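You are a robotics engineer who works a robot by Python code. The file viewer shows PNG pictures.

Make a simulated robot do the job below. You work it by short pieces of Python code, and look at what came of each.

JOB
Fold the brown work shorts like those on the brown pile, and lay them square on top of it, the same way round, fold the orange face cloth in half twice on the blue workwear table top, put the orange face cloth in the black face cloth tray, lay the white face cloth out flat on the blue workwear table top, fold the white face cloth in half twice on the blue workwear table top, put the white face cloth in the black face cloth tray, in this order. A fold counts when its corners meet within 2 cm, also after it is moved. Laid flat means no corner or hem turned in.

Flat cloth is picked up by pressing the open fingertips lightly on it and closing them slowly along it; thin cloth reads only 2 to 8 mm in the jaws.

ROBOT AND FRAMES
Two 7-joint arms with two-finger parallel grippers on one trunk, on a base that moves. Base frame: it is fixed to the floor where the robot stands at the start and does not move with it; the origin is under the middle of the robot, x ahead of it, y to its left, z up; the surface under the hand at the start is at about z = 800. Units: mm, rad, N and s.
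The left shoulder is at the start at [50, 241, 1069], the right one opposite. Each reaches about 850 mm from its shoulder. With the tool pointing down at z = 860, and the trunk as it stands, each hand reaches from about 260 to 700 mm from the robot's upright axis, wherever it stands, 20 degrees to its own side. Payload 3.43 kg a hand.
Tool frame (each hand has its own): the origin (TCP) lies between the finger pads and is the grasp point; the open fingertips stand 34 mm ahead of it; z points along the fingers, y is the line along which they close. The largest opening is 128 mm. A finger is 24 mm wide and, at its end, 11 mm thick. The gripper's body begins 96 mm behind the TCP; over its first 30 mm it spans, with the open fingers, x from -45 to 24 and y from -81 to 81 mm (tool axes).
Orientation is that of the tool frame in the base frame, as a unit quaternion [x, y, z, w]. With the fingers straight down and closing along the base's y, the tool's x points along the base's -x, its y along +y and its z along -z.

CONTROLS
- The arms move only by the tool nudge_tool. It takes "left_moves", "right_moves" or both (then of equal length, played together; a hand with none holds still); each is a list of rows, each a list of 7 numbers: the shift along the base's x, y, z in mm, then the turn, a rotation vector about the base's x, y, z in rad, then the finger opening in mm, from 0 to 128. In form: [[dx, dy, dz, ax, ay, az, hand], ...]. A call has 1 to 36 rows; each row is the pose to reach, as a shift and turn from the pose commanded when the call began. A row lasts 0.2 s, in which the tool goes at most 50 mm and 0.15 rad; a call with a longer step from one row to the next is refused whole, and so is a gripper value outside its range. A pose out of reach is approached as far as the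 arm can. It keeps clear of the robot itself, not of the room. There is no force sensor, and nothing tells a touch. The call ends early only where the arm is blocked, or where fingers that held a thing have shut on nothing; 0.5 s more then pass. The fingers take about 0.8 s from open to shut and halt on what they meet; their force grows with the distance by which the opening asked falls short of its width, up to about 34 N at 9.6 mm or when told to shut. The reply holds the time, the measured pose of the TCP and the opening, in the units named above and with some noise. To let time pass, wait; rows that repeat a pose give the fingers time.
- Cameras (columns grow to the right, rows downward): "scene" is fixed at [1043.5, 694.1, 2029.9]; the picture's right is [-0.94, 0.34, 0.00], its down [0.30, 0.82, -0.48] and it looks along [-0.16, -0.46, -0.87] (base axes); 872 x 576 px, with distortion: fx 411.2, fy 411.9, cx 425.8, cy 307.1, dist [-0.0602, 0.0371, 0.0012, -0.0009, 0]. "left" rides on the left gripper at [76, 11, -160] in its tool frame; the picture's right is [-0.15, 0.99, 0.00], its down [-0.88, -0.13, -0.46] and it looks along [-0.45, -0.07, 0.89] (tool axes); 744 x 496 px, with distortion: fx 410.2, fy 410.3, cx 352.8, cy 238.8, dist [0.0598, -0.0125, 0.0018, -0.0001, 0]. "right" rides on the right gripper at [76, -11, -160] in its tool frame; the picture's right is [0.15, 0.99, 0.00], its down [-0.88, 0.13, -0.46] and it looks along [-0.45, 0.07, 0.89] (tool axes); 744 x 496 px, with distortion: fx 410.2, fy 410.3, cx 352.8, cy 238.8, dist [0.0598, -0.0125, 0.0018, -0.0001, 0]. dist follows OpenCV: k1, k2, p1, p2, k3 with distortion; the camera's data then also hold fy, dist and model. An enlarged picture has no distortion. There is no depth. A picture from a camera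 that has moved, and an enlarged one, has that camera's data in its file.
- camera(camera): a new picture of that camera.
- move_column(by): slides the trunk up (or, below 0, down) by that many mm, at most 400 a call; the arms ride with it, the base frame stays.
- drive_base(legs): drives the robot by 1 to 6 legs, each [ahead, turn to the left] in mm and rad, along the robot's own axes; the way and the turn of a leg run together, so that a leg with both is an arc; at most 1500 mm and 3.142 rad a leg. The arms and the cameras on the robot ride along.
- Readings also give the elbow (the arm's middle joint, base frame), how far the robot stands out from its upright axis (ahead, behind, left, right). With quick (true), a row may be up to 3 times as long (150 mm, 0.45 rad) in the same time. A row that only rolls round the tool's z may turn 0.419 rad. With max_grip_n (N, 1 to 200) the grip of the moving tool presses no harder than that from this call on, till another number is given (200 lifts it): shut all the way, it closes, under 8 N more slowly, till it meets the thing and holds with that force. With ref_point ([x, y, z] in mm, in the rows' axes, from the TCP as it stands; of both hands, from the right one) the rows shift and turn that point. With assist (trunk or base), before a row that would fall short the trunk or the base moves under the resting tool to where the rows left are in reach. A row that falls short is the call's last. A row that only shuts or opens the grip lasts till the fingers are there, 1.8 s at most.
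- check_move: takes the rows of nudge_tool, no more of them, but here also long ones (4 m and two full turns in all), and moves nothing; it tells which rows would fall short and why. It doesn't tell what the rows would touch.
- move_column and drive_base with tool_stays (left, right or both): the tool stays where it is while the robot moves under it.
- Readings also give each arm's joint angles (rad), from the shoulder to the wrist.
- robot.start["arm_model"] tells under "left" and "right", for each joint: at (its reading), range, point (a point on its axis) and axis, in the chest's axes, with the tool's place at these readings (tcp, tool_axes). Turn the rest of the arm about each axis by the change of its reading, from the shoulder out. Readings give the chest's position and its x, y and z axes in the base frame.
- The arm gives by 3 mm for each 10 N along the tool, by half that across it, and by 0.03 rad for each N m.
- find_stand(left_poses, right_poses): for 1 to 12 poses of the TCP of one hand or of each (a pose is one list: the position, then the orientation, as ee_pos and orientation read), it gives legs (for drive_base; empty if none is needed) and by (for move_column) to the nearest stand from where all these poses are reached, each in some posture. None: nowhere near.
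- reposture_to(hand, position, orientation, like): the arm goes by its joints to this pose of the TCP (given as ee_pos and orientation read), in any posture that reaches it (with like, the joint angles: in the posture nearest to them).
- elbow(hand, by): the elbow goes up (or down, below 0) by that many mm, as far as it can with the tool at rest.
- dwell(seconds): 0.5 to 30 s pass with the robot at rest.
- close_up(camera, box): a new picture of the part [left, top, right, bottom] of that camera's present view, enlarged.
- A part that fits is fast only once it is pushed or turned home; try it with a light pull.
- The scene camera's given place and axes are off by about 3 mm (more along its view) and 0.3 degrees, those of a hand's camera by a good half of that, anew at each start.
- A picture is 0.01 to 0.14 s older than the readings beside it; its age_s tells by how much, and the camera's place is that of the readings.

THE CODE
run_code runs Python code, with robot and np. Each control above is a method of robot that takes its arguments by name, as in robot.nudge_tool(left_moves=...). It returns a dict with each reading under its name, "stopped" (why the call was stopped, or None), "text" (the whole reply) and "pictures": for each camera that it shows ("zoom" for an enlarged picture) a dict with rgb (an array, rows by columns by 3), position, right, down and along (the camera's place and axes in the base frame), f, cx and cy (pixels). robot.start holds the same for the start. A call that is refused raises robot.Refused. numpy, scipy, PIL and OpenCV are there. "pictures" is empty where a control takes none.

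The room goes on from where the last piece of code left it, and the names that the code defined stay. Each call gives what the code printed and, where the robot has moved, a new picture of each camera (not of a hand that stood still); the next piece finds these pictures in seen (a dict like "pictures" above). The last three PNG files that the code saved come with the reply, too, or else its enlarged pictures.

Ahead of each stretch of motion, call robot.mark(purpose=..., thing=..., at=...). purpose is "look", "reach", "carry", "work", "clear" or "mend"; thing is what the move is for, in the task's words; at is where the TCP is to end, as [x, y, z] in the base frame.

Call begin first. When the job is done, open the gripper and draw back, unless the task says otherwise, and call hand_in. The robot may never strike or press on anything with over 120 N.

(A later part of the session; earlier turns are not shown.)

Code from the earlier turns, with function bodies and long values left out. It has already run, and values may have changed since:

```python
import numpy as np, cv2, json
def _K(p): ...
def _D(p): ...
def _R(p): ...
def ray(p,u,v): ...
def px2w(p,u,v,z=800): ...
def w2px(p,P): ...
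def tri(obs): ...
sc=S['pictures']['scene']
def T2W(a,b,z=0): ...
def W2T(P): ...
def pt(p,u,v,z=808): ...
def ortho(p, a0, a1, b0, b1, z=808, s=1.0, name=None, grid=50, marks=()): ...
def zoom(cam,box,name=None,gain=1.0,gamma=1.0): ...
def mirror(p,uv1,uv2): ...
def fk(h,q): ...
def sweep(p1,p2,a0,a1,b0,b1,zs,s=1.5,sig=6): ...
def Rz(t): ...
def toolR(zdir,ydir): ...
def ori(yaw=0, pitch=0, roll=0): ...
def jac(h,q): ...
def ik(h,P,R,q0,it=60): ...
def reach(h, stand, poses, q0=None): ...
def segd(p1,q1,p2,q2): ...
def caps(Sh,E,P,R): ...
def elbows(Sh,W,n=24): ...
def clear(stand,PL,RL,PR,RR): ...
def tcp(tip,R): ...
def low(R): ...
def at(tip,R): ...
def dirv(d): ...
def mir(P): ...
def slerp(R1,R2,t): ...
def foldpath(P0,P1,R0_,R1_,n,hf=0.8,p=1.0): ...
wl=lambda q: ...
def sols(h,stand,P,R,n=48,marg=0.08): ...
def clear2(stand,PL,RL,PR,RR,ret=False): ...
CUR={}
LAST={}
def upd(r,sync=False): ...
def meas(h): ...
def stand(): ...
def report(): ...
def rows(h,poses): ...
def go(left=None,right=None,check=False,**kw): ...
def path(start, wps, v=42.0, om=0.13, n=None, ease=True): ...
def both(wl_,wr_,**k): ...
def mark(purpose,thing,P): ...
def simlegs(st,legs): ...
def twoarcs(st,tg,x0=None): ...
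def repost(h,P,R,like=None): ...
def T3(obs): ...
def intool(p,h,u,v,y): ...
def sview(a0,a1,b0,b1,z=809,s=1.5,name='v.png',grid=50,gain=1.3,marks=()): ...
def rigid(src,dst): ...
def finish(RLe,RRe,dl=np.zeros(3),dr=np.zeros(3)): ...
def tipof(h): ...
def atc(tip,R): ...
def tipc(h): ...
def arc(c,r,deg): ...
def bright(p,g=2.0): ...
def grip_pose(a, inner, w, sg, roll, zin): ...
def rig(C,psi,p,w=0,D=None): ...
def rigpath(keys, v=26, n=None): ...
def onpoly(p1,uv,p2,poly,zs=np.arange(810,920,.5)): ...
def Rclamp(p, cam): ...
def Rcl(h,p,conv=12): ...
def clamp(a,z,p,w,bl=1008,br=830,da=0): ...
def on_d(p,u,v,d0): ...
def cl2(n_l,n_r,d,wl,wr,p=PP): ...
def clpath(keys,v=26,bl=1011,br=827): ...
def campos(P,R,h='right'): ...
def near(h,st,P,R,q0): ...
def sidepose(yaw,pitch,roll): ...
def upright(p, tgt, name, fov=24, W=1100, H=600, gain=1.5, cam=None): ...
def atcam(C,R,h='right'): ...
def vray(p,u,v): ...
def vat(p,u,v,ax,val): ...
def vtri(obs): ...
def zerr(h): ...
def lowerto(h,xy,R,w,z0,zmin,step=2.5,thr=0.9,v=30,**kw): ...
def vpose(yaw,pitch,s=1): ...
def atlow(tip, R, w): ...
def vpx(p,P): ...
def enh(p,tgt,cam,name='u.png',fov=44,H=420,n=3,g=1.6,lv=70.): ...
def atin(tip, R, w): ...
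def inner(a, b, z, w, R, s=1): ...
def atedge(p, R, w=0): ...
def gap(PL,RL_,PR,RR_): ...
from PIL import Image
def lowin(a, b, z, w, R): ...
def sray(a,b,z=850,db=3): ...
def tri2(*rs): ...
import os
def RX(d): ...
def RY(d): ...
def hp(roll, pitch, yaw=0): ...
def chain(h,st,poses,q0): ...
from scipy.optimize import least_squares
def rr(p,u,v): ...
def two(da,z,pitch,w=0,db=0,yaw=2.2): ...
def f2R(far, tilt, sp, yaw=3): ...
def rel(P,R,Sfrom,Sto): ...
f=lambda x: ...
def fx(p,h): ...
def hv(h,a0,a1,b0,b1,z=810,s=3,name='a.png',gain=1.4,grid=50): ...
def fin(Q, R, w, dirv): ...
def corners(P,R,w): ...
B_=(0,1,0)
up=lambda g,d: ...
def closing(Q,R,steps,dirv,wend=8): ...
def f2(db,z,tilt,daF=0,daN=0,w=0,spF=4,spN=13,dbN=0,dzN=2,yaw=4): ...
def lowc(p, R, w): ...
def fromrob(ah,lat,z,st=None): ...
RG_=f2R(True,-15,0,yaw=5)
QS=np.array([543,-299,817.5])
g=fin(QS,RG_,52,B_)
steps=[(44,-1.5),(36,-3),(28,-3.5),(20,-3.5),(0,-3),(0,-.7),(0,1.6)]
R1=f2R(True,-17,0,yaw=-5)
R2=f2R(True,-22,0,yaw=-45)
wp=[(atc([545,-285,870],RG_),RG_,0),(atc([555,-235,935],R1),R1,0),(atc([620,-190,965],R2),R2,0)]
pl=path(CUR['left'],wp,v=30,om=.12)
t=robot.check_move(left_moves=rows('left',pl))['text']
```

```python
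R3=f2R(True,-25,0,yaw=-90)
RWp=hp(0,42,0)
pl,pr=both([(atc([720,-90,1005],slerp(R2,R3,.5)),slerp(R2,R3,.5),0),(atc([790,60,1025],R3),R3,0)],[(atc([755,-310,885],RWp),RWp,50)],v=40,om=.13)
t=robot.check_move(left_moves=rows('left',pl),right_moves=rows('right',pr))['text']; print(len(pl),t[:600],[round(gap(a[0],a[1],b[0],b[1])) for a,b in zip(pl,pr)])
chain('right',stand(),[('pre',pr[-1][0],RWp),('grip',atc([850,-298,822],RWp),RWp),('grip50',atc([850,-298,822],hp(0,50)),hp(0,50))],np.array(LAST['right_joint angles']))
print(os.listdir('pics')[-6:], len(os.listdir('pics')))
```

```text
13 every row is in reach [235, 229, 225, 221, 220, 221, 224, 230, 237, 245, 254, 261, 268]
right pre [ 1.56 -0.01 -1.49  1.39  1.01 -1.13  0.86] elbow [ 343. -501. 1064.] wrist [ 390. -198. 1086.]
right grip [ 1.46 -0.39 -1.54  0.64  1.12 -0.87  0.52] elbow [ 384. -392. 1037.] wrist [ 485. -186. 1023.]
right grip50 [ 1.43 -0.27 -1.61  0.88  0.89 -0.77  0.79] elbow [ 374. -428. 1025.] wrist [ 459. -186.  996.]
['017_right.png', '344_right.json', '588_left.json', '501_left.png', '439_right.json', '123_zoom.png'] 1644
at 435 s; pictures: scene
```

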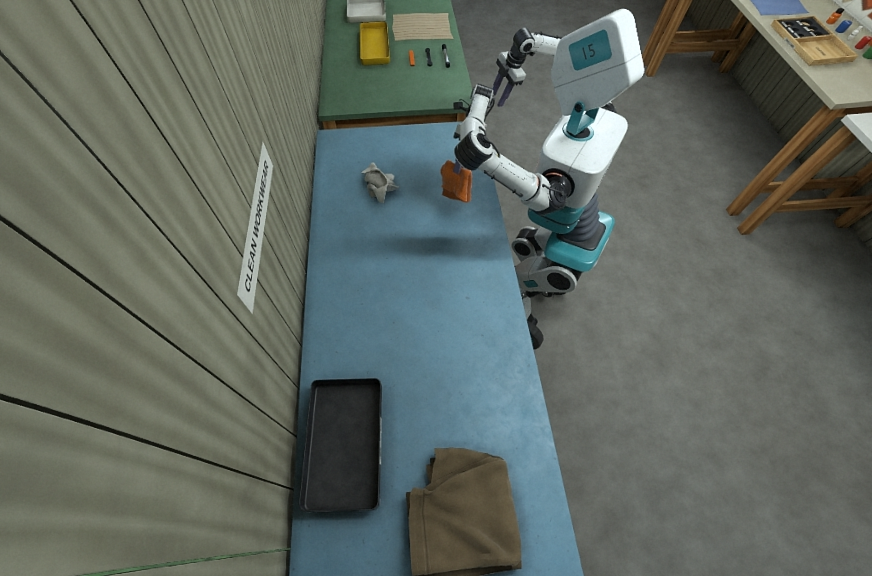

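```python
RWp=hp(0,48,0)
pl,pr=both([(atc([720,-90,1005],slerp(R2,R3,.5)),slerp(R2,R3,.5),0),(atc([790,60,1025],R3),R3,0)],[(atc([770,-305,875],RWp),RWp,50)],v=40,om=.13)
t=robot.check_move(left_moves=rows('left',pl),right_moves=rows('right',pr))['text']; print(len(pl),t[:600])
if 'every row' in t:
    mark('reach','white face cloth',pr[-1][0]); go(left=pl,right=pr); report()
    pR=fx(robot.camera(camera='right')['pictures']['right'],'right')
    vr=upright(pR,np.array([880,-320,825.]),'u1.png',fov=42,W=1100,H=700,gain=1.3,cam='right'); vr['position']=pR['position']
    zw=upright(sc,np.array([900,-320,820.]),'u2.png',fov=8,W=1100,H=850,gain=1.2,cam='scene')
```

```text
14 every row is in reach
stopped: None | stand [ 184.2 -111.9  -36.7 1065.3] t 438.4
left tip [ 790.3   59.7 1024.7] err [ 0.3 -0.3 -0.3] rot [0.005 0.003 0.002] w 9.7 q [ 2.6   1.49 -1.92  1.98 -1.64  1.96 -0.56]
right tip [ 762.2 -304.5  866. ] err [ 0.3  0.5 -0.1] rot [-0.001  0.001  0.002] w 49.4 q [ 1.48 -0.   -1.49  1.42  0.83 -1.06  0.92]
at 440 s; pictures: scene, right, left, u1.png, u2.png
```

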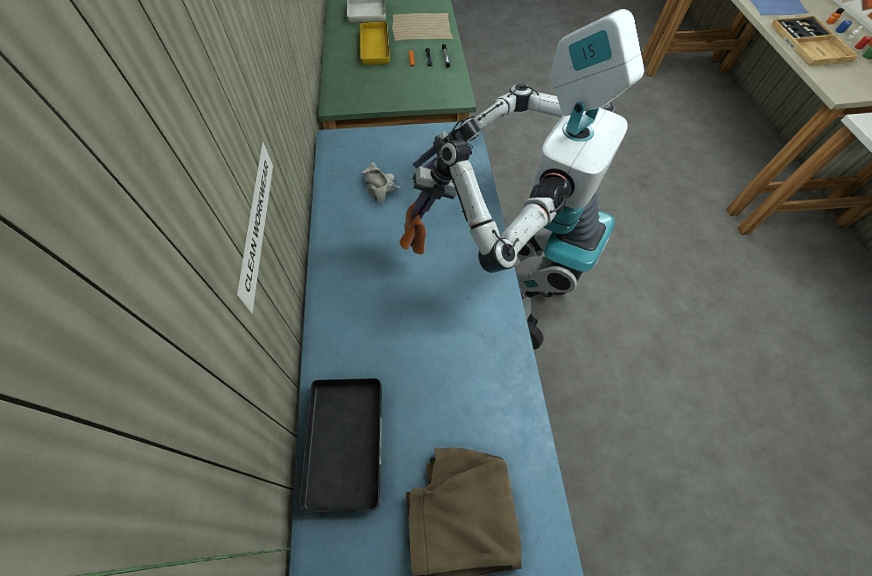

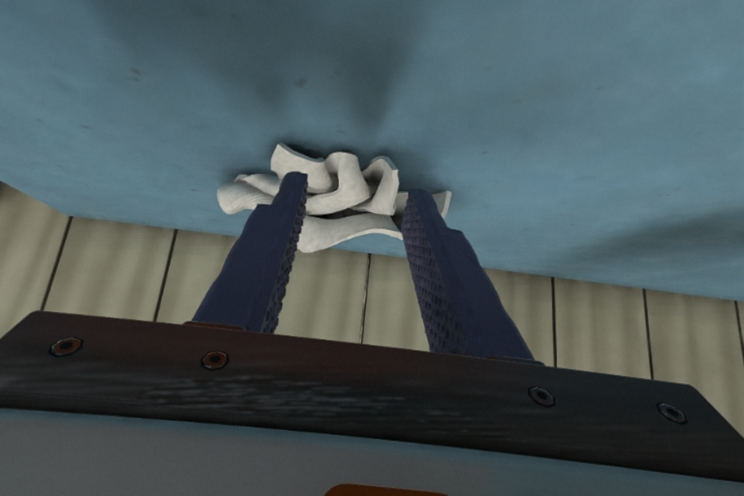

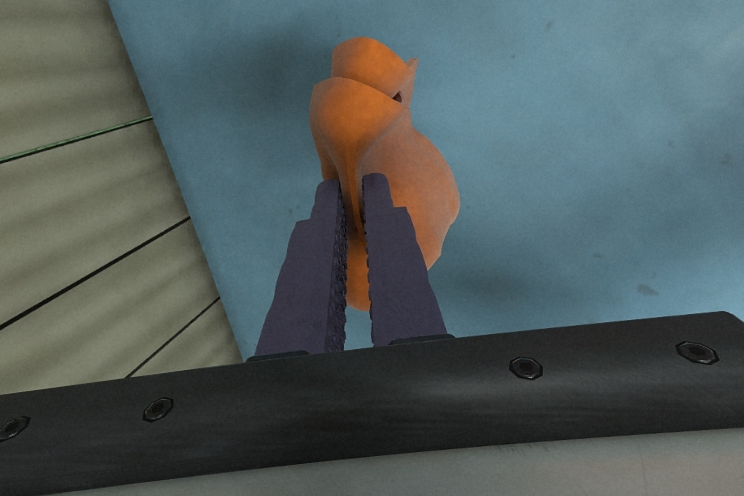

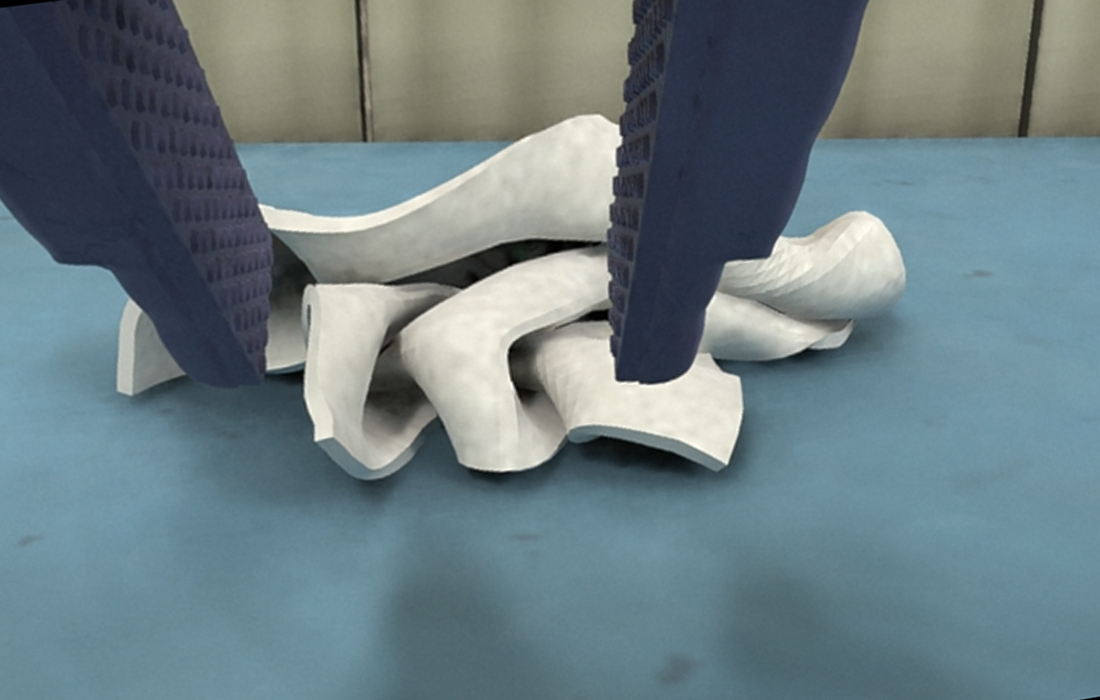

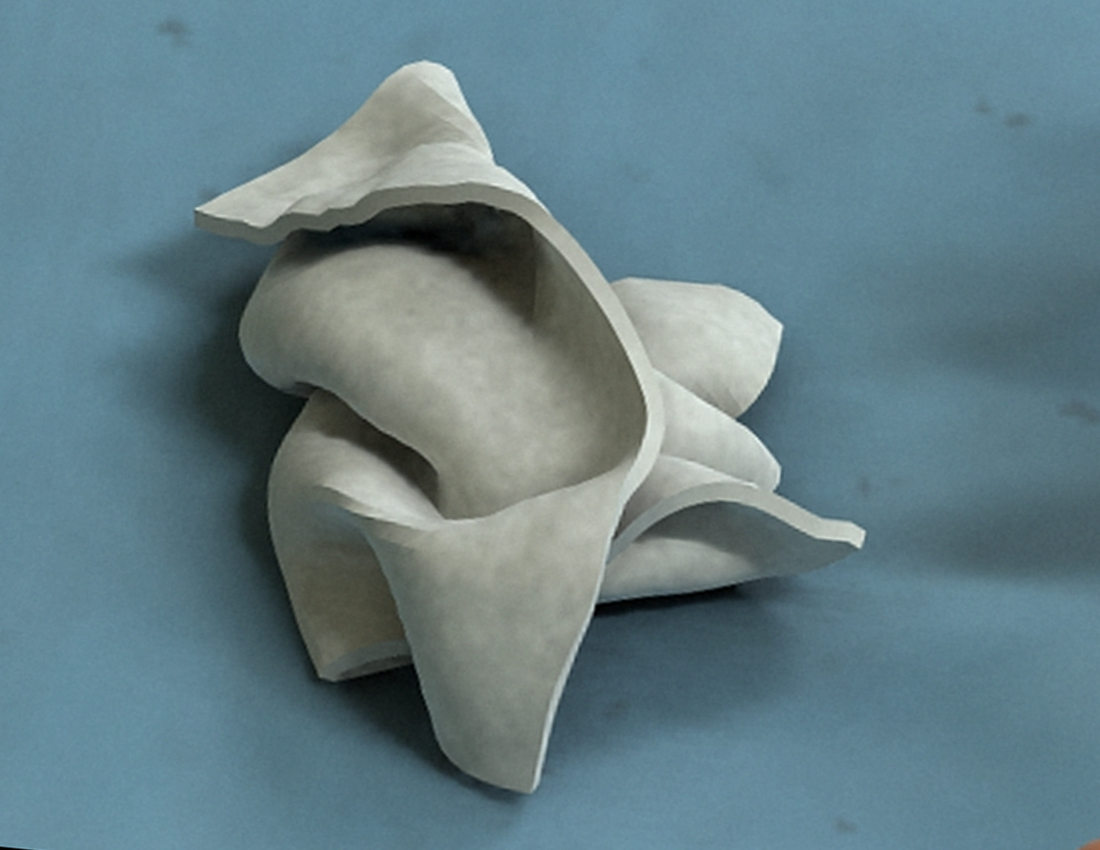

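```python
def sr(view,u,w,off=(3.5,7.5,0)):
    o,d=vray(view,u,w); return o+np.array(off),d
print('C3',tri2(vray(vr,322,437),sr(zw,863,540)))
print('C3 top hem',tri2(vray(vr,312,290),sr(zw,725,485)))
print('C3 low hem',vat(vr,372,477,2,801))
print('C2',tri2(vray(vr,125,395),sr(zw,533,793)))
print('C4?',tri2(vray(vr,725,466),sr(zw,782,325)))
print('mid lobe',tri2(vray(vr,490,470),sr(zw,780,478)))
print('top arch',tri2(vray(vr,590,117),sr(zw,570,235)))
print(W2T(vr['position']))
```

```text
C3 (array([ 832.8, -273.8,  825.6]), [0.4, 0.4])
C3 top hem (array([ 863.1, -268.6,  846.1]), [0.2, 0.2])
C3 low hem [ 862.8 -279.3  801. ]
C2 (array([ 901.5, -213.8,  804.9]), [0.2, 0.2])
C4? (array([ 853.1, -358.7,  808.9]), [0.9, 0.9])
mid lobe (array([ 851.5, -307.5,  809.4]), [1.4, 1.4])
top arch (array([ 900.4, -326.3,  871.4]), [4.9, 4.9])
[ 570.75406064 -316.33467159  948.66865   ]
at 440 s; pictures: none, as the robot has not moved
```

```python
RWg=hp(0,52,0); zt=RWg[:,2]; T=np.array([856,-273.5,821.])
pr=path(CUR['right'],[(atc(T-45*zt,RWg),RWg,26),(atc(T,RWg),RWg,24)],v=22)
t=robot.check_move(right_moves=rows('right',pr))['text']; print(len(pr),t[:600])
if 'every row' in t:
    mark('reach','white face cloth',pr[-1][0]); go(right=pr); report()
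    zoom('right',[250,90,470,270],'a.png',gain=1.2)
    zw=upright(sc,np.array([870,-290,820.]),'u2.png',fov=6,W=1000,H=700,gain=1.2,cam='scene')
```

```text
6 every row is in reach
stopped: None | stand [ 184.3 -111.9  -36.7 1065.4] t 444.6
left tip [ 790.6   60.1 1024.9] err [ 0.6  0.1 -0.1] rot [ 0.005  0.001 -0.003] w 9.7 q [ 2.6   1.49 -1.91  1.98 -1.64  1.96 -0.56]
right tip [ 847.7 -273.3  812.1] err [-0.9  0.2  0.6] rot [0.003 0.002 0.004] w 25.4 q [ 1.36 -0.3  -1.53  0.87  0.75 -0.79  0.8 ]
at 445 s; pictures: scene, right, a.png, u2.png
```

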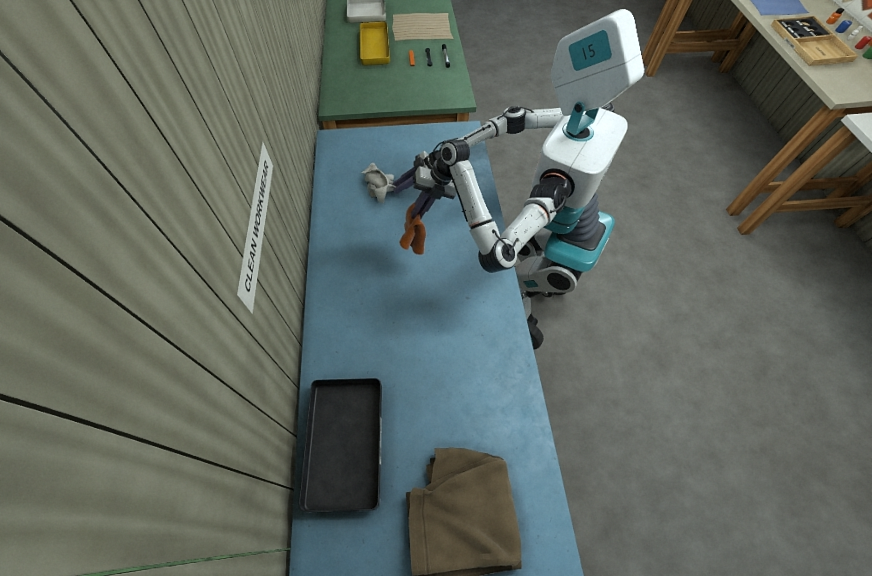

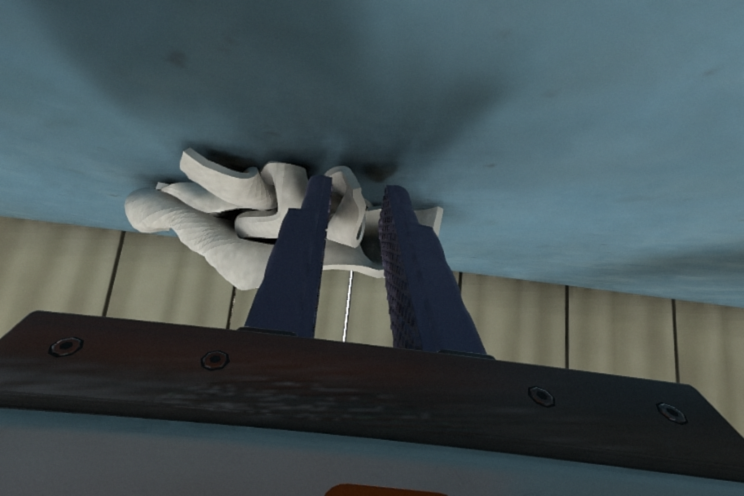

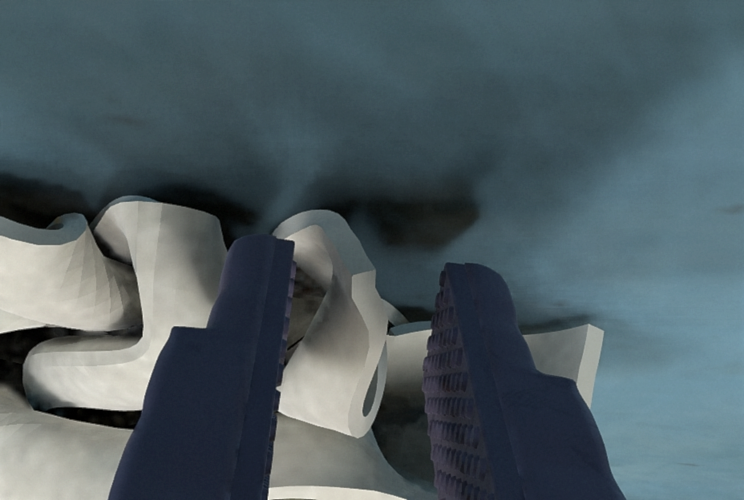

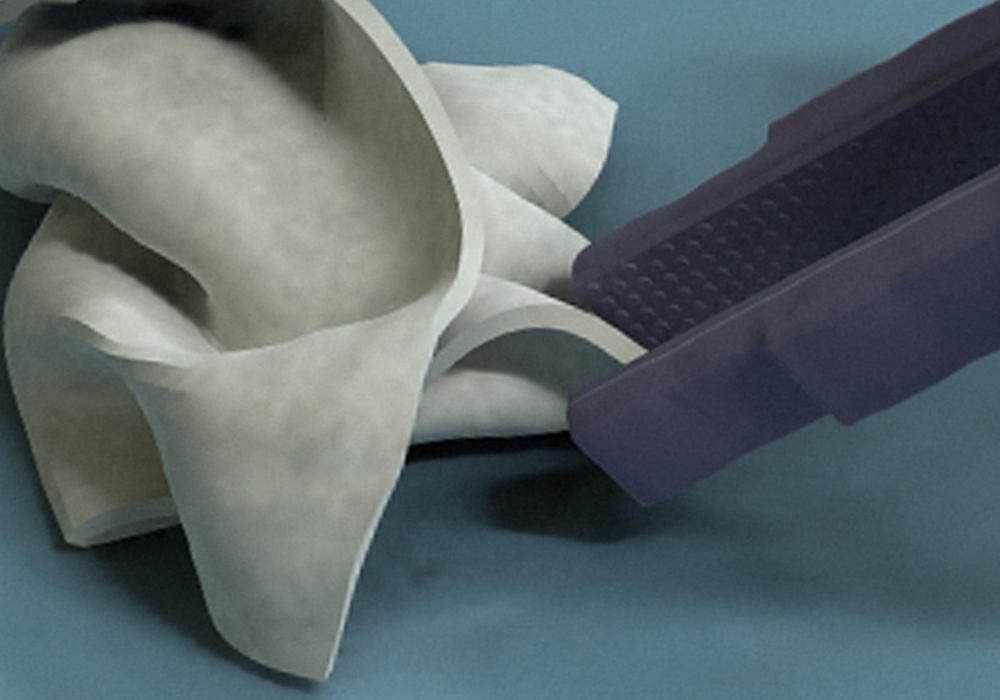

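```python
pr=[(atc(T+zt*d,RWg),RWg,w) for d,w in [(2,14),(4,0),(2,0),(0,0)]]
mark('reach','white face cloth',pr[-1][0]); go(right=pr,max_grip_n=18); print(LAST['right_width'])
Rh1=hp(0,48,-5); Rh2=hp(0,45,-25)
pr=path(CUR['right'],[(atc([835,-285,900],RWg),RWg,0),(atc([760,-320,1060],Rh1),Rh1,0),(atc([640,-370,1190],Rh2),Rh2,0)],v=36)
t=robot.check_move(right_moves=rows('right',pr))['text']; print(len(pr),t[:600])
if 'every row' in t and LAST['right_width']>0.5:
    mark('carry','white face cloth',pr[-1][0]); go(right=pr); report()
    zw=upright(sc,np.array([640,-370,1020.]),'u2.png',fov=16,W=900,H=900,gain=1.2,cam='scene')
```

```text
!! clock: 446.1
left_ee_pos: [765.3, -142.8, 1055.7]
left_orientation: [-0.593, 0.776, -0.17, 0.133]
left_width: 9.7
left_joint angles: [2.595, 1.494, -1.913, 1.976, -1.637, 1.963, -0.564]
left_elbow: [629.0, 126.0, 1098.0]
right_ee_pos: [729.1, -478.4, 842.5]
right_orientation: [0.117, 0.892, -0.056, 0.434]
right_width: 2.5
right_joint angles: [1.361, -0.305, -1.527, 0.876, 0.745, -0.791, 0.808]
right_elbow: [256.0, -495.0, 1006.0]
right hand out of reach, approached as far as the arm can: row 2 (row 2: the arm would meet the robot's body; short by 4.0 mm and 0.0 rad)
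right joints allow a turn about the tool's z of: [0.0, -0.698]
trunk travel left (down, up): [-237.0, 164.0]
robot x, y, heading: [149.0, -155.8, -0.902]
stands out: [650.0, 280.0, 610.0, 300.0]
chest position: [150.5, -153.7, 1065.4]
chest axes: [[0.6204, -0.7842, 0.0], [0.7842, 0.6204, 0.0], [0.0, 0.0, 1.0]]
2.5
15 every row is in reach
stopped: None | stand [ 184.2 -111.9  -36.7 1065.8] t 449.6
left tip [ 790.6   60.3 1024.8] err [ 0.6  0.3 -0.2] rot [ 0.005  0.001 -0.003] w 9.7 q [ 2.59  1.5  -1.91  1.98 -1.64  1.96 -0.56]
right tip [ 631.6 -366.2 1182.2] err [-0.7  0.2  0.7] rot [-0.001 -0.002 -0.003] w 2.7 q [ 2.08  0.03 -1.1   1.36  1.24 -1.81  1.07]
at 450 s; pictures: scene, right, u2.png
```

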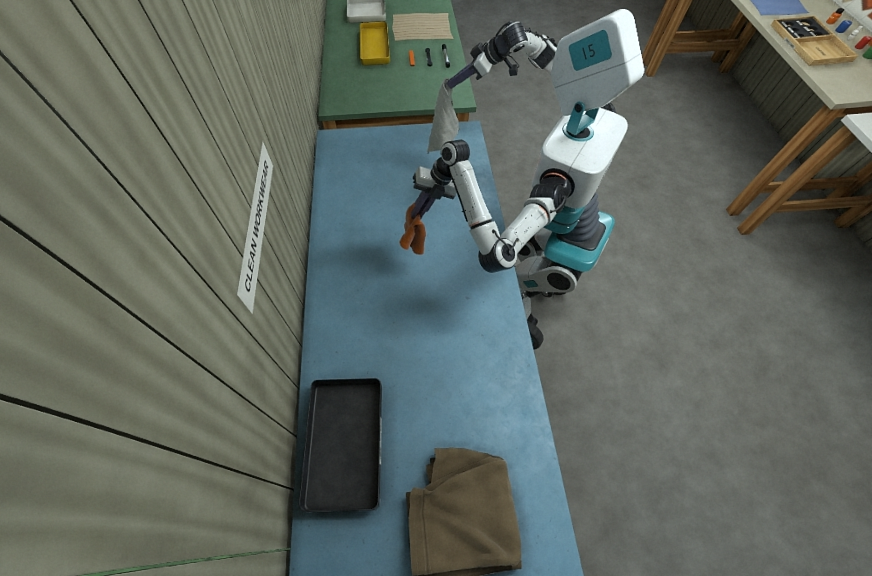

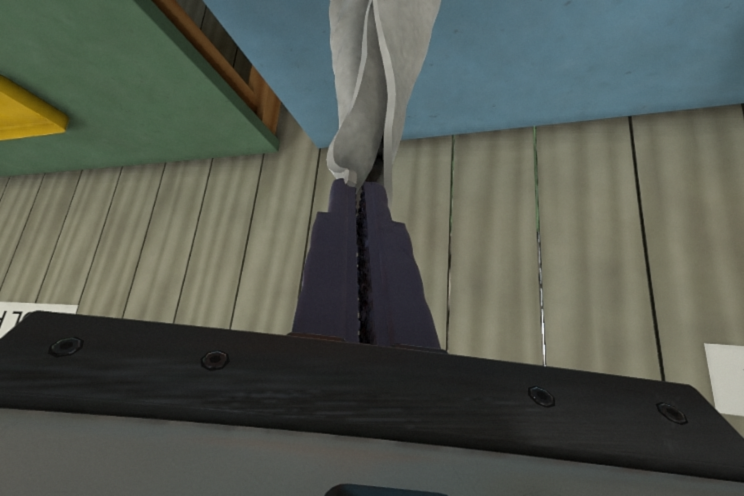

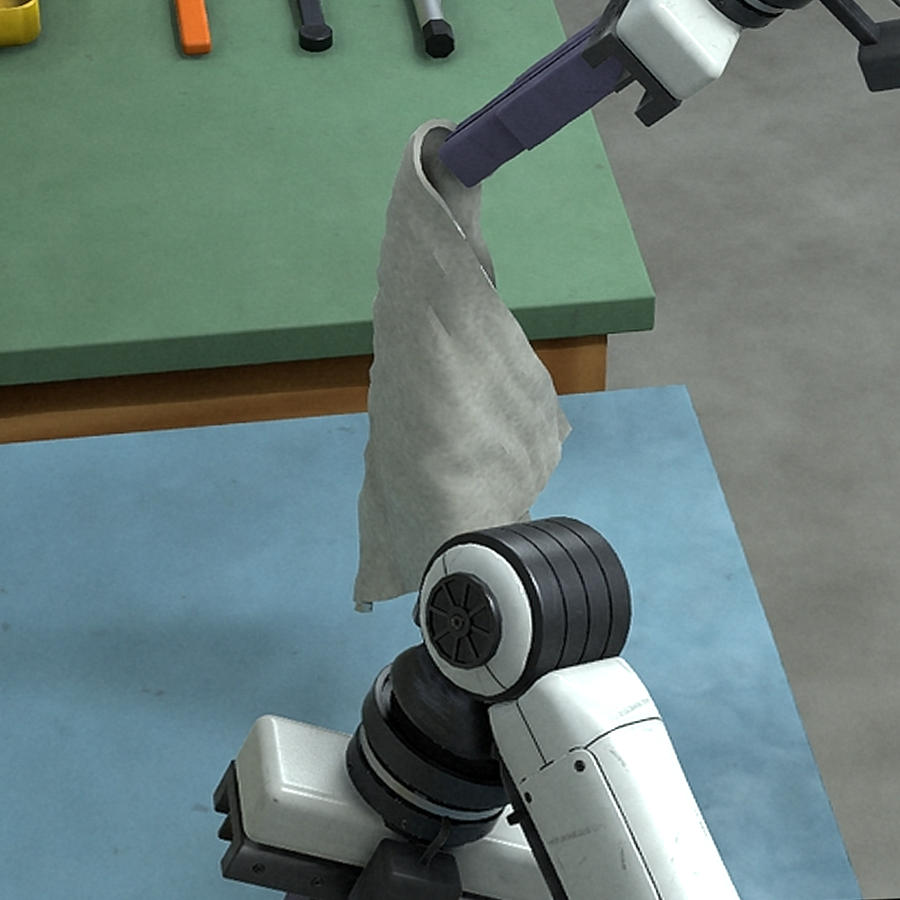

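```python
vb=upright(sc,np.array([230,-80,720.]),'u1.png',fov=22,W=1100,H=1000,gain=1.2,cam='scene')
im=Image.open('u1.png'); from PIL import ImageDraw
d=ImageDraw.Draw(im); st=stand()
for z,col in ((785,'red'),(650,'yellow')):
    P=[fromrob(x,y,z) for x,y in ((145,200),(145,-200),(-145,-200),(-145,200),(145,200))]
    d.line([tuple(vpx(vb,p-[3.5,7.5,0])) for p in P],fill=col,width=2)
im.save('u1.png')
sview(900,1190,470,900,z=845,s=2.2,name='c.png',grid=50,gain=2.2)
```

```text
at 455 s; pictures: u1.png, c.png
```

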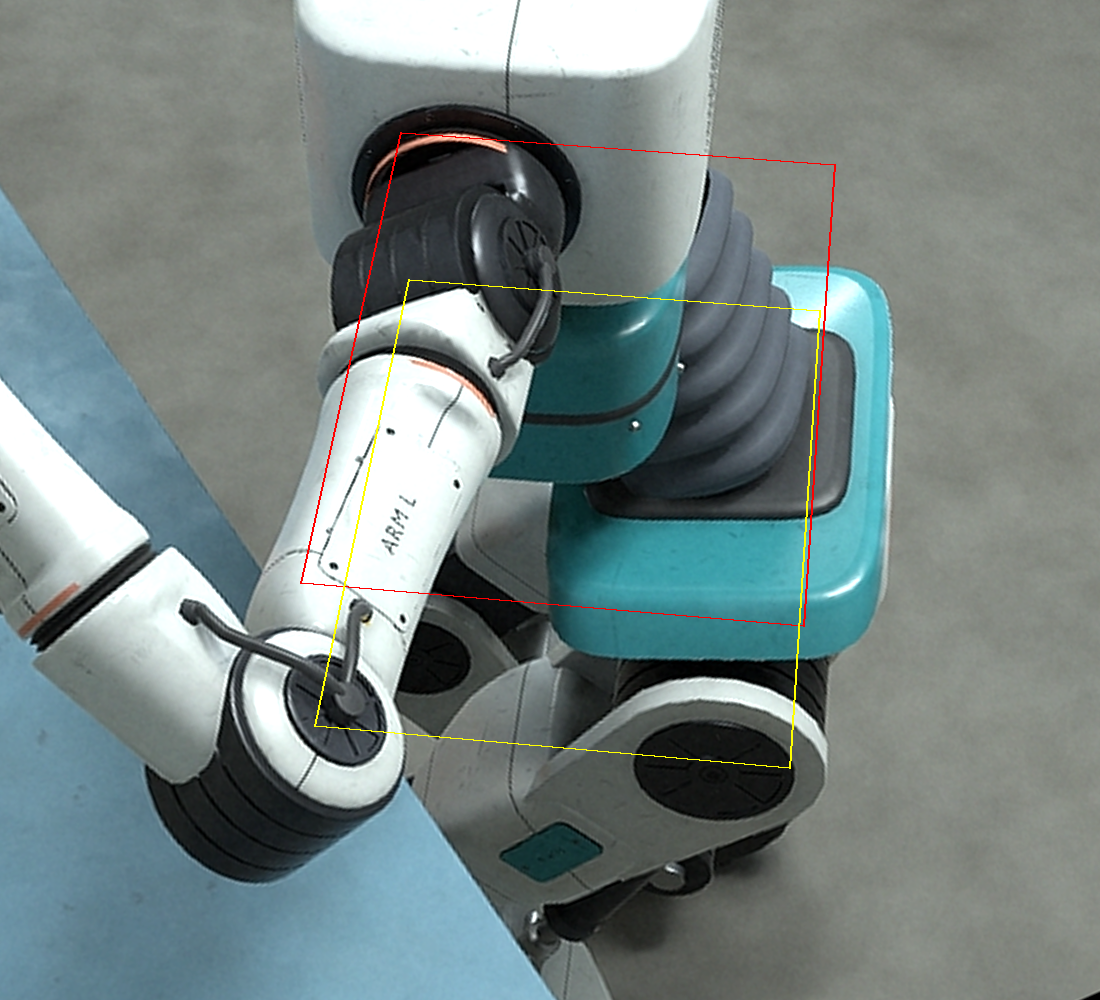

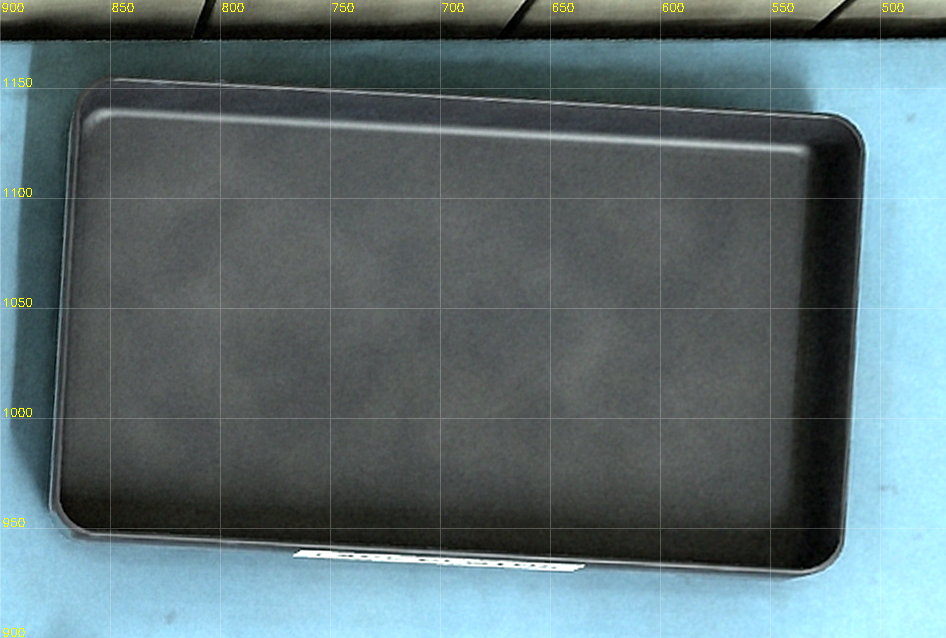

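```python
S3=[232,400,-35,1066]; st=stand()
def mk(x): return [(-110,-x[0]),(-x[1],0),(130,np.radians(S3[2]-st[2])+x[0])]
x=least_squares(lambda x:simlegs(st,mk(x))[-1,:2]-S3[:2],[1.0,500]).x; legs=[[float(a),float(b)] for a,b in mk(x)]; tr=simlegs(st,legs); print(legs, tr[[19,39,45,50,59]].round(0))
print('hip',max(a+200*abs(np.sin(np.radians(h))) for a,b,h in tr))
Rt=lambda p,yaw=-2.8: hp(90,p,yaw)
chain('left',S3,[('above',atc([1125,772,935],Rt(45)),Rt(45)),('touch',atc([1125,772,905],Rt(45)),Rt(45)),('mid',atc([1065,775,860],Rt(38)),Rt(38)),('end',atc([1010,778,822],Rt(25)),Rt(25)),('end20',atc([1010,778,822],Rt(18)),Rt(18))],np.array(LAST['left_joint angles']))
print(np.abs(Rt(25,0)-R3).max())
mark('carry','orange face cloth',atc([1010,778,822],Rt(25)))
r=robot.drive_base(legs=legs); upd(r,True); print(r['stopped']); report()
```

```text
[[-110.0, -1.002607595380668], [-529.6544850642808, 0.0], [130.0, 1.0322781926645717]] [[140. -16. -94.]
 [179. 512. -94.]
 [182. 474. -76.]
 [193. 443. -62.]
 [232. 400. -35.]]
hip 378.27645284641244
left above [ 2.24  1.4  -2.21  0.89 -1.52  0.87 -1.55] elbow [ 635.  782. 1099.] wrist [ 702.  381. 1126.]
left touch [ 2.24  1.41 -2.32  0.91 -1.46  0.78 -1.54] elbow [ 634.  784. 1095.] wrist [ 702.  381. 1096.]
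left mid [ 1.5   1.59 -1.47  1.16 -1.67  0.93 -1.42] elbow [ 600.  815. 1067.] wrist [ 667.  383. 1073.]
left end [ 1.8   1.6  -1.79  1.17 -1.64  1.15 -1.43] elbow [ 597.  817. 1064.] wrist [ 664.  384. 1067.]
left end20 [ 1.92  1.48 -1.93  0.97 -1.55  1.27 -1.52] elbow [ 626.  793. 1076.] wrist [ 695.  382. 1079.]
3.122946663943882e-16
None
stopped: None | stand [ 234.8  403.   -37.7 1066. ] t 463.6
left tip [ 844.5  564.9 1024.5] err [0. 0. 0.] rot [0. 0. 0.] w 9.4 q [ 2.59  1.5  -1.91  1.98 -1.64  1.96 -0.56]
right tip [ 677.8  141.5 1181.7] err [0. 0. 0.] rot [0. 0. 0.] w 2.7 q [ 2.09  0.04 -1.12  1.36  1.25 -1.79  1.07]
at 464 s; pictures: scene, right, left
```

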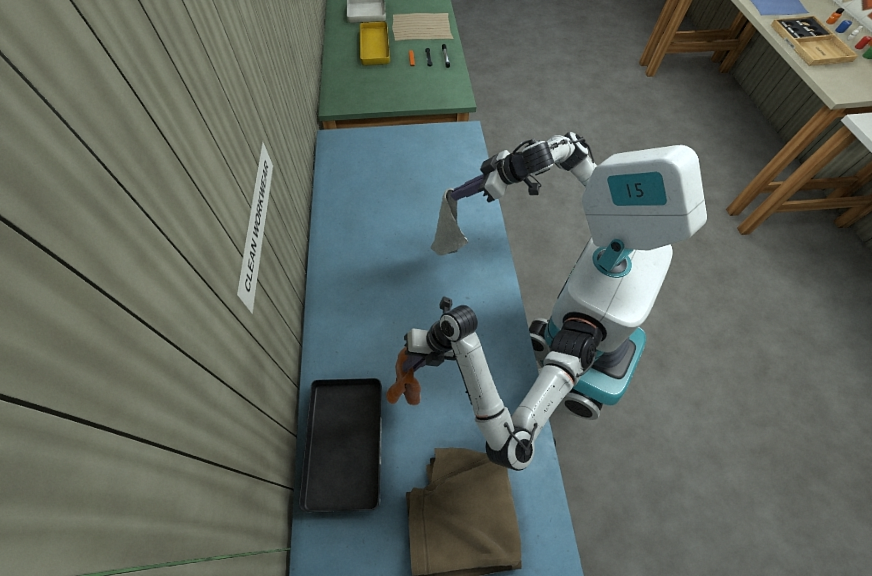

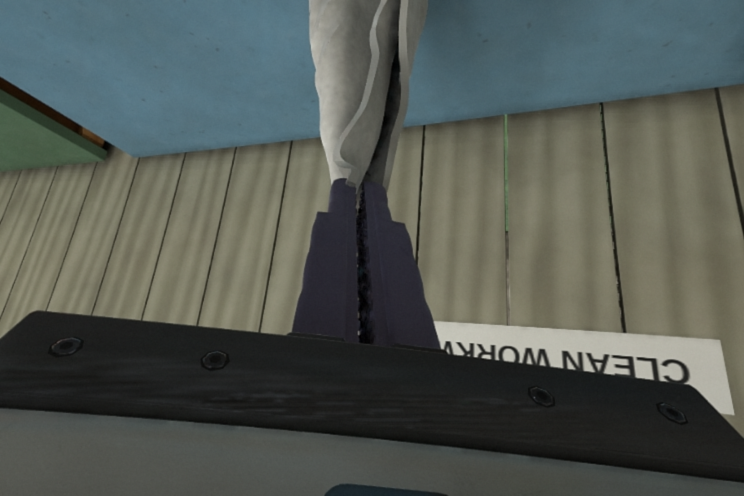

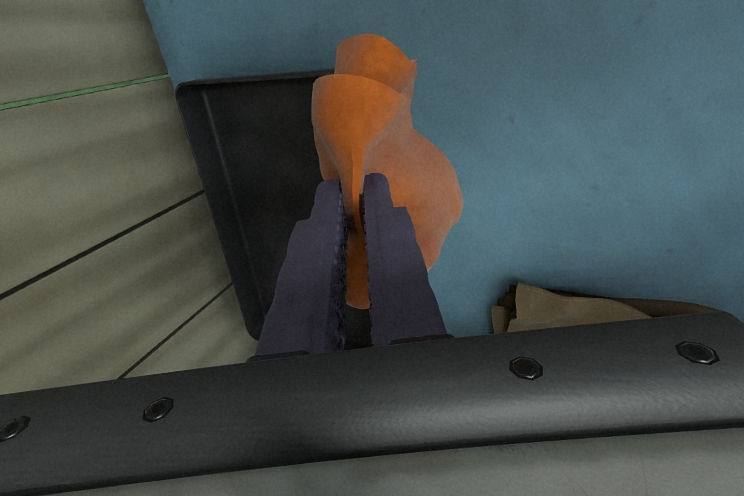

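```python
wp=[(atc([990,690,1000],Rt(38)),Rt(38),0),(atc([1100,775,945],Rt(52)),Rt(52),0)]
pl=path(CUR['left'],wp,v=34)
t=robot.check_move(left_moves=rows('left',pl))['text']; print(len(pl),t[:500])
if 'every row' in t:
    mark('carry','orange face cloth',pl[-1][0]); go(left=pl); report()
    v=upright(sc,np.array([1090,775,880.]),'u1.png',fov=13,W=1000,H=800,gain=1.6,cam='scene')
    zoom('left',[150,20,520,330],'a.png',gain=2.0)
```

```text
12 every row is in reach
stopped: None | stand [ 234.9  402.9  -37.7 1066.7] t 470.2
left tip [1100.2  774.9  945.5] err [ 0.2 -0.1  0.5] rot [-0.004  0.002 -0.002] w 9.4 q [ 2.5   1.74 -2.14  1.26 -1.95  0.96 -1.42]
right tip [ 677.8  141.1 1181.7] err [-0.  -0.3  0. ] rot [ 0.001 -0.    -0.002] w 2.7 q [ 2.08  0.04 -1.12  1.36  1.25 -1.79  1.07]
at 471 s; pictures: scene, left, u1.png, a.png
```

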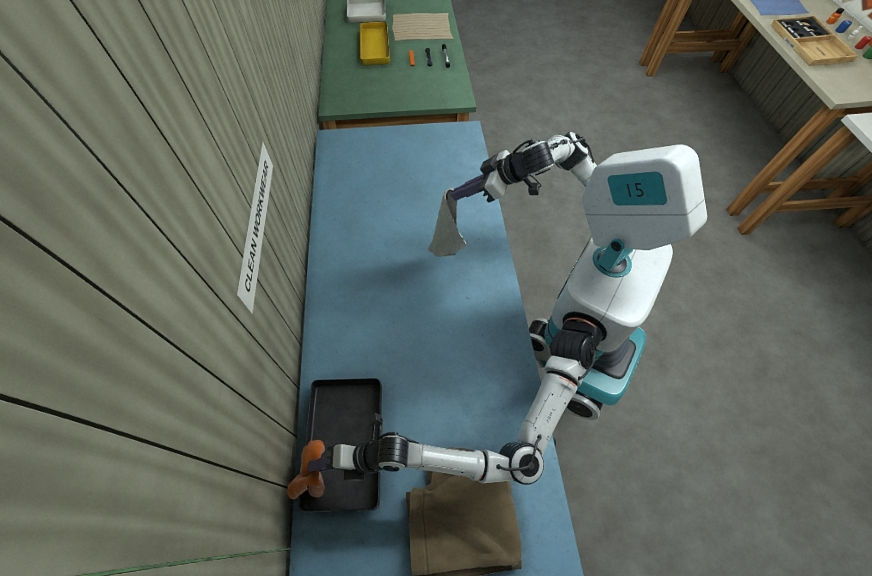

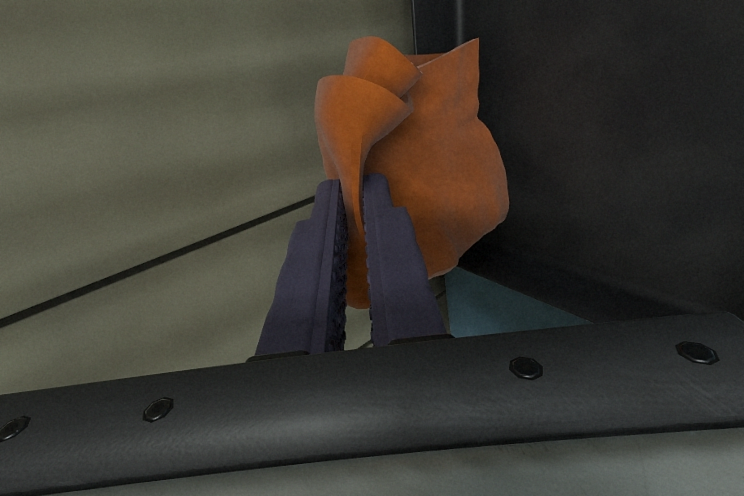

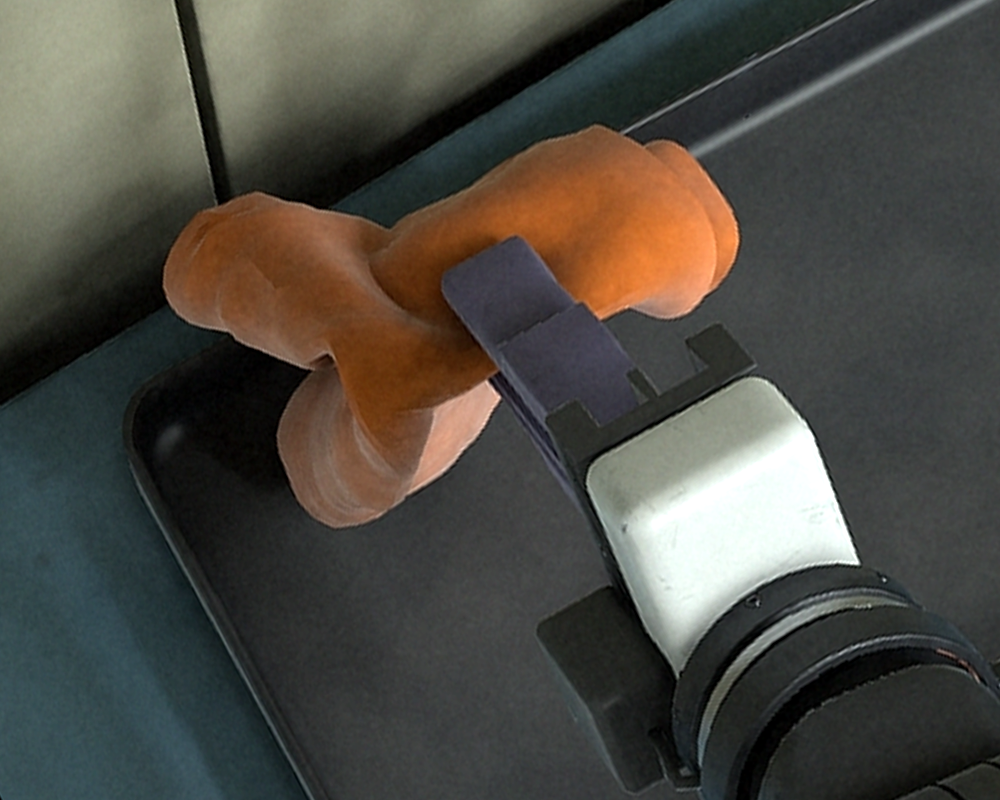

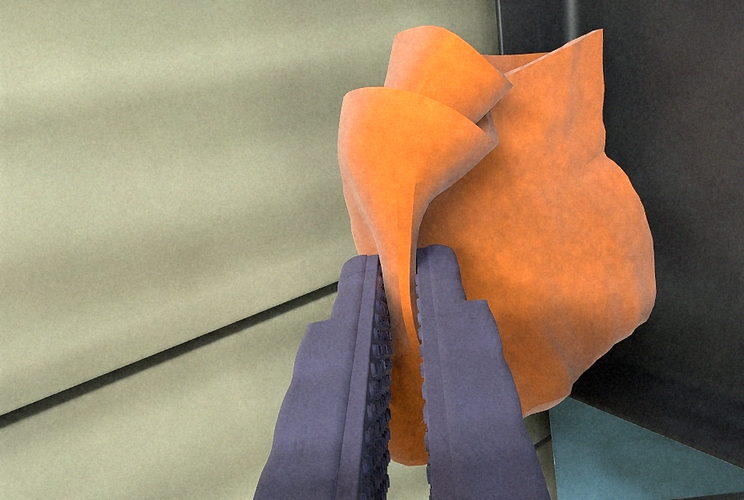

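```python
pL=fx(seen['left'],'left')
def rat(p,u,w,ax,val):
    o,d=rr(p,u,w); return (o+d*(val-o[ax])/d[ax]).round(1)
print(W2T(pL['position']))
for b_ in (705,715,725,735): print(b_,rat(pL,479,39,1,b_))
print('bulge',rat(pL,509,205,1,800),rat(pL,509,205,1,820),rat(pL,470,250,1,835))
print('rim far',pt(pL,411,20,845),'floor far',pt(pL,461,20,804))
for u,w,z in [(330,525,850),(165,280,880),(735,230,930),(500,400,840)]: print(vat(v,u,w,2,z))
```

```text
[ 940.95385895  709.93777223 1053.55825   ]
705 [ 847.2  705.  1177.6]
715 [1037.   715.   926.4]
725 [1226.8  725.   675.1]
735 [1416.6  735.   423.9]
bulge [1064.   800.   870.4] [1091.4  820.   829.7] [1091.2  835.   871.1]
rim far [1148.   701.4  845. ] floor far [1143.1  706.8  804. ]
[1091.7  829.5  850. ]
[1167.7  834.2  880. ]
[1084.7  705.4  930. ]
[1099.1  769.2  840. ]
at 471 s; pictures: none, as the robot has not moved
```

```python
wp=[(atc([1092,776,915],Rt(52)),Rt(52),0),(atc([1062,777,890],Rt(47)),Rt(47),0),(atc([1032,778,858],Rt(35)),Rt(35),0),(atc([1010,779,826],Rt(15)),Rt(15),0)]
pl=path(CUR['left'],wp,v=20,om=.1)
t=robot.check_move(left_moves=rows('left',pl))['text']; print(len(pl),t[:500])
if 'every row' in t:
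    mark('carry','orange face cloth',pl[-1][0]); go(left=pl); report()
    sview(930,1170,660,900,z=820,s=3.6,name='c.png',grid=50,gain=1.6)
    zoom('left',[20,20,420,330],'a.png',gain=2.0)
```

```text
11 every row is in reach
stopped: None | stand [ 234.9  402.9  -37.7 1066.1] t 474.8
left tip [1009.   779.3  826.1] err [-1.   0.3  0.1] rot [-0.002 -0.003  0.002] w 9.0 q [ 2.28  1.51 -2.28  0.96 -1.55  1.33 -1.53]
right tip [ 677.6  141.3 1181.8] err [-0.2 -0.1  0.1] rot [0. 0. 0.] w 2.7 q [ 2.09  0.04 -1.12  1.36  1.25 -1.79  1.07]
at 475 s; pictures: scene, left, c.png, a.png
```

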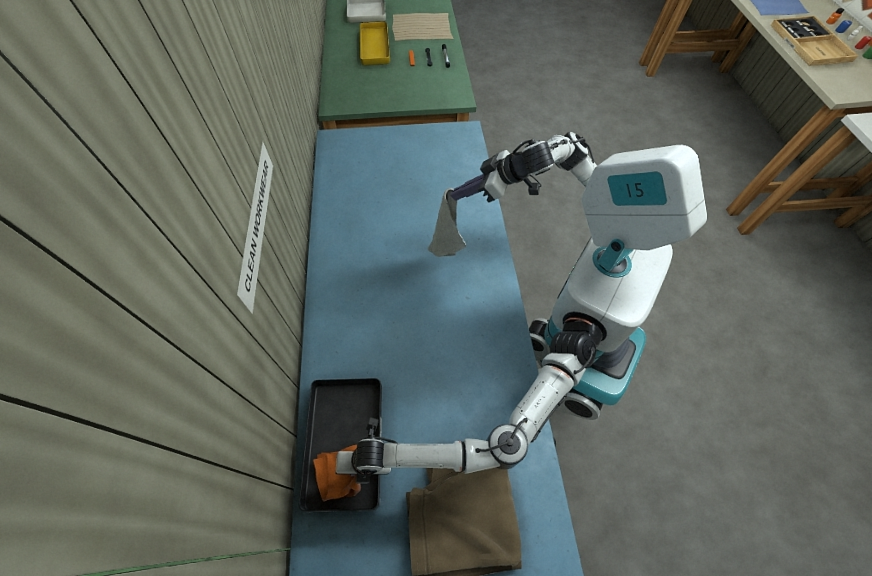

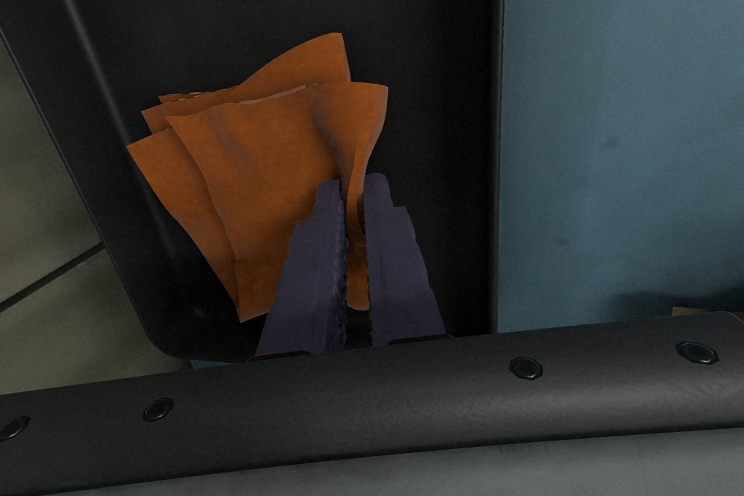

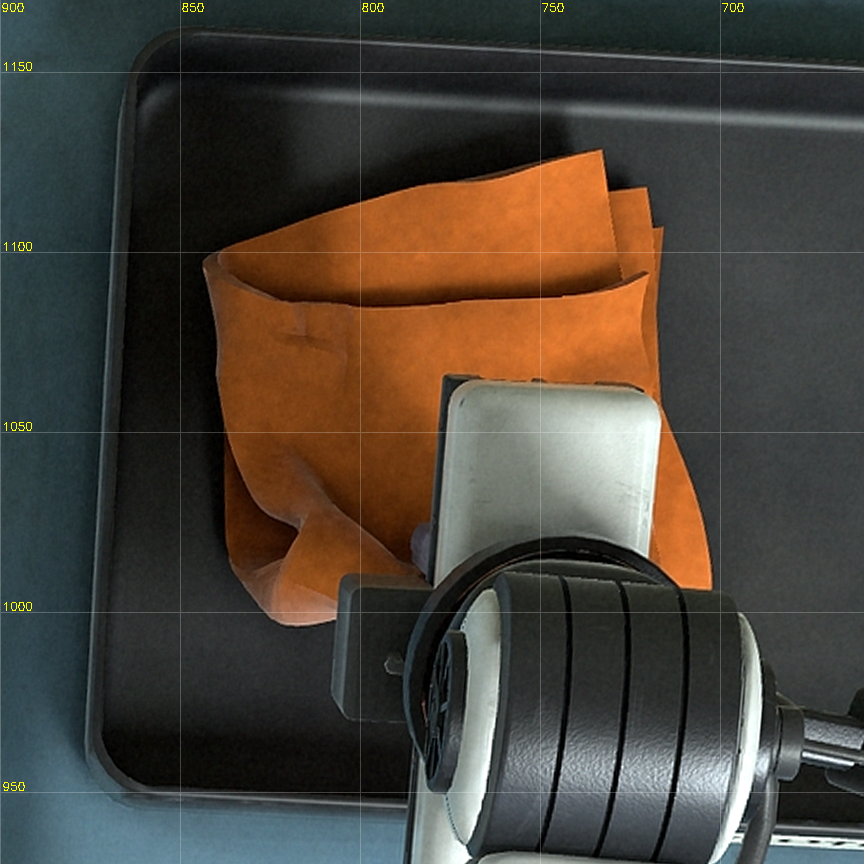

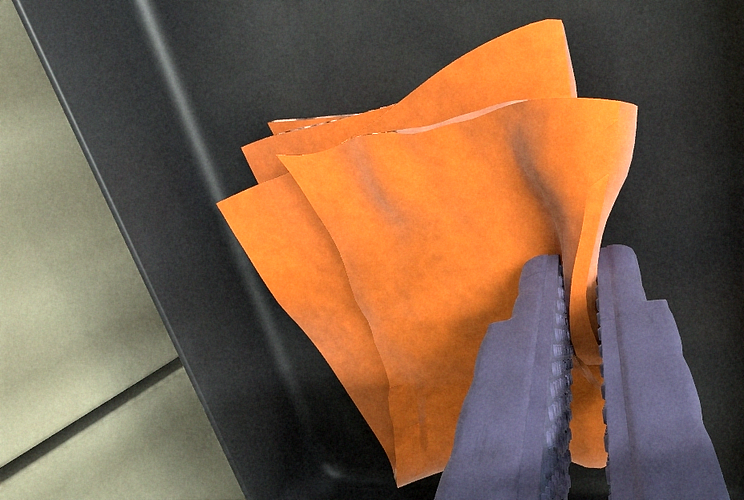

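```python
A_=(1,0,0); R=Rt(15); Q=np.array([1014.5,779,826.])
pl=[fin(Q+[0,0,-2],R,20,A_),fin(Q+[0,0,0],R,30,A_),fin(Q+[0,0,3],R,34,A_),fin(Q+[0,0,14],R,34,A_),fin(Q+[0,0,40],R,34,A_),fin(Q+[4,-14,66],Rt(18),34,A_),fin(Q+[12,-34,76],Rt(22),34,A_)]
print(corners(*pl[2]).round(0))
t=robot.check_move(left_moves=rows('left',pl))['text']; print(len(pl),t[:500])
if 'every row' in t:
    mark('clear','orange face cloth',pl[-1][0]); go(left=pl,max_grip_n=200); report()
    sview(930,1170,660,900,z=820,s=3.6,name='c.png',grid=50,gain=1.6)
    zoom('left',[120,60,480,350],'a.png',gain=2.0)
```

```text
[[1015.  791.  829.]
 [1014.  767.  829.]
 [1026.  790.  832.]
 [1025.  766.  832.]
 [ 982.  793.  820.]
 [ 981.  769.  820.]
 [ 972.  793.  817.]
 [ 970.  769.  817.]]
7 every row is in reach
stopped: None | stand [ 234.9  402.9  -37.7 1066.1] t 476.7
left tip [1009.6  745.8  895.8] err [-1.2  0.1  0.1] rot [-0.003 -0.002  0.001] w 34.2 q [ 2.39  1.6  -2.08  1.2  -1.78  1.47 -1.37]
right tip [ 677.8  141.4 1181.8] err [ 0.  -0.1  0.1] rot [0. 0. 0.] w 2.7 q [ 2.09  0.04 -1.12  1.36  1.25 -1.79  1.07]
at 477 s; pictures: scene, left, c.png, a.png
```

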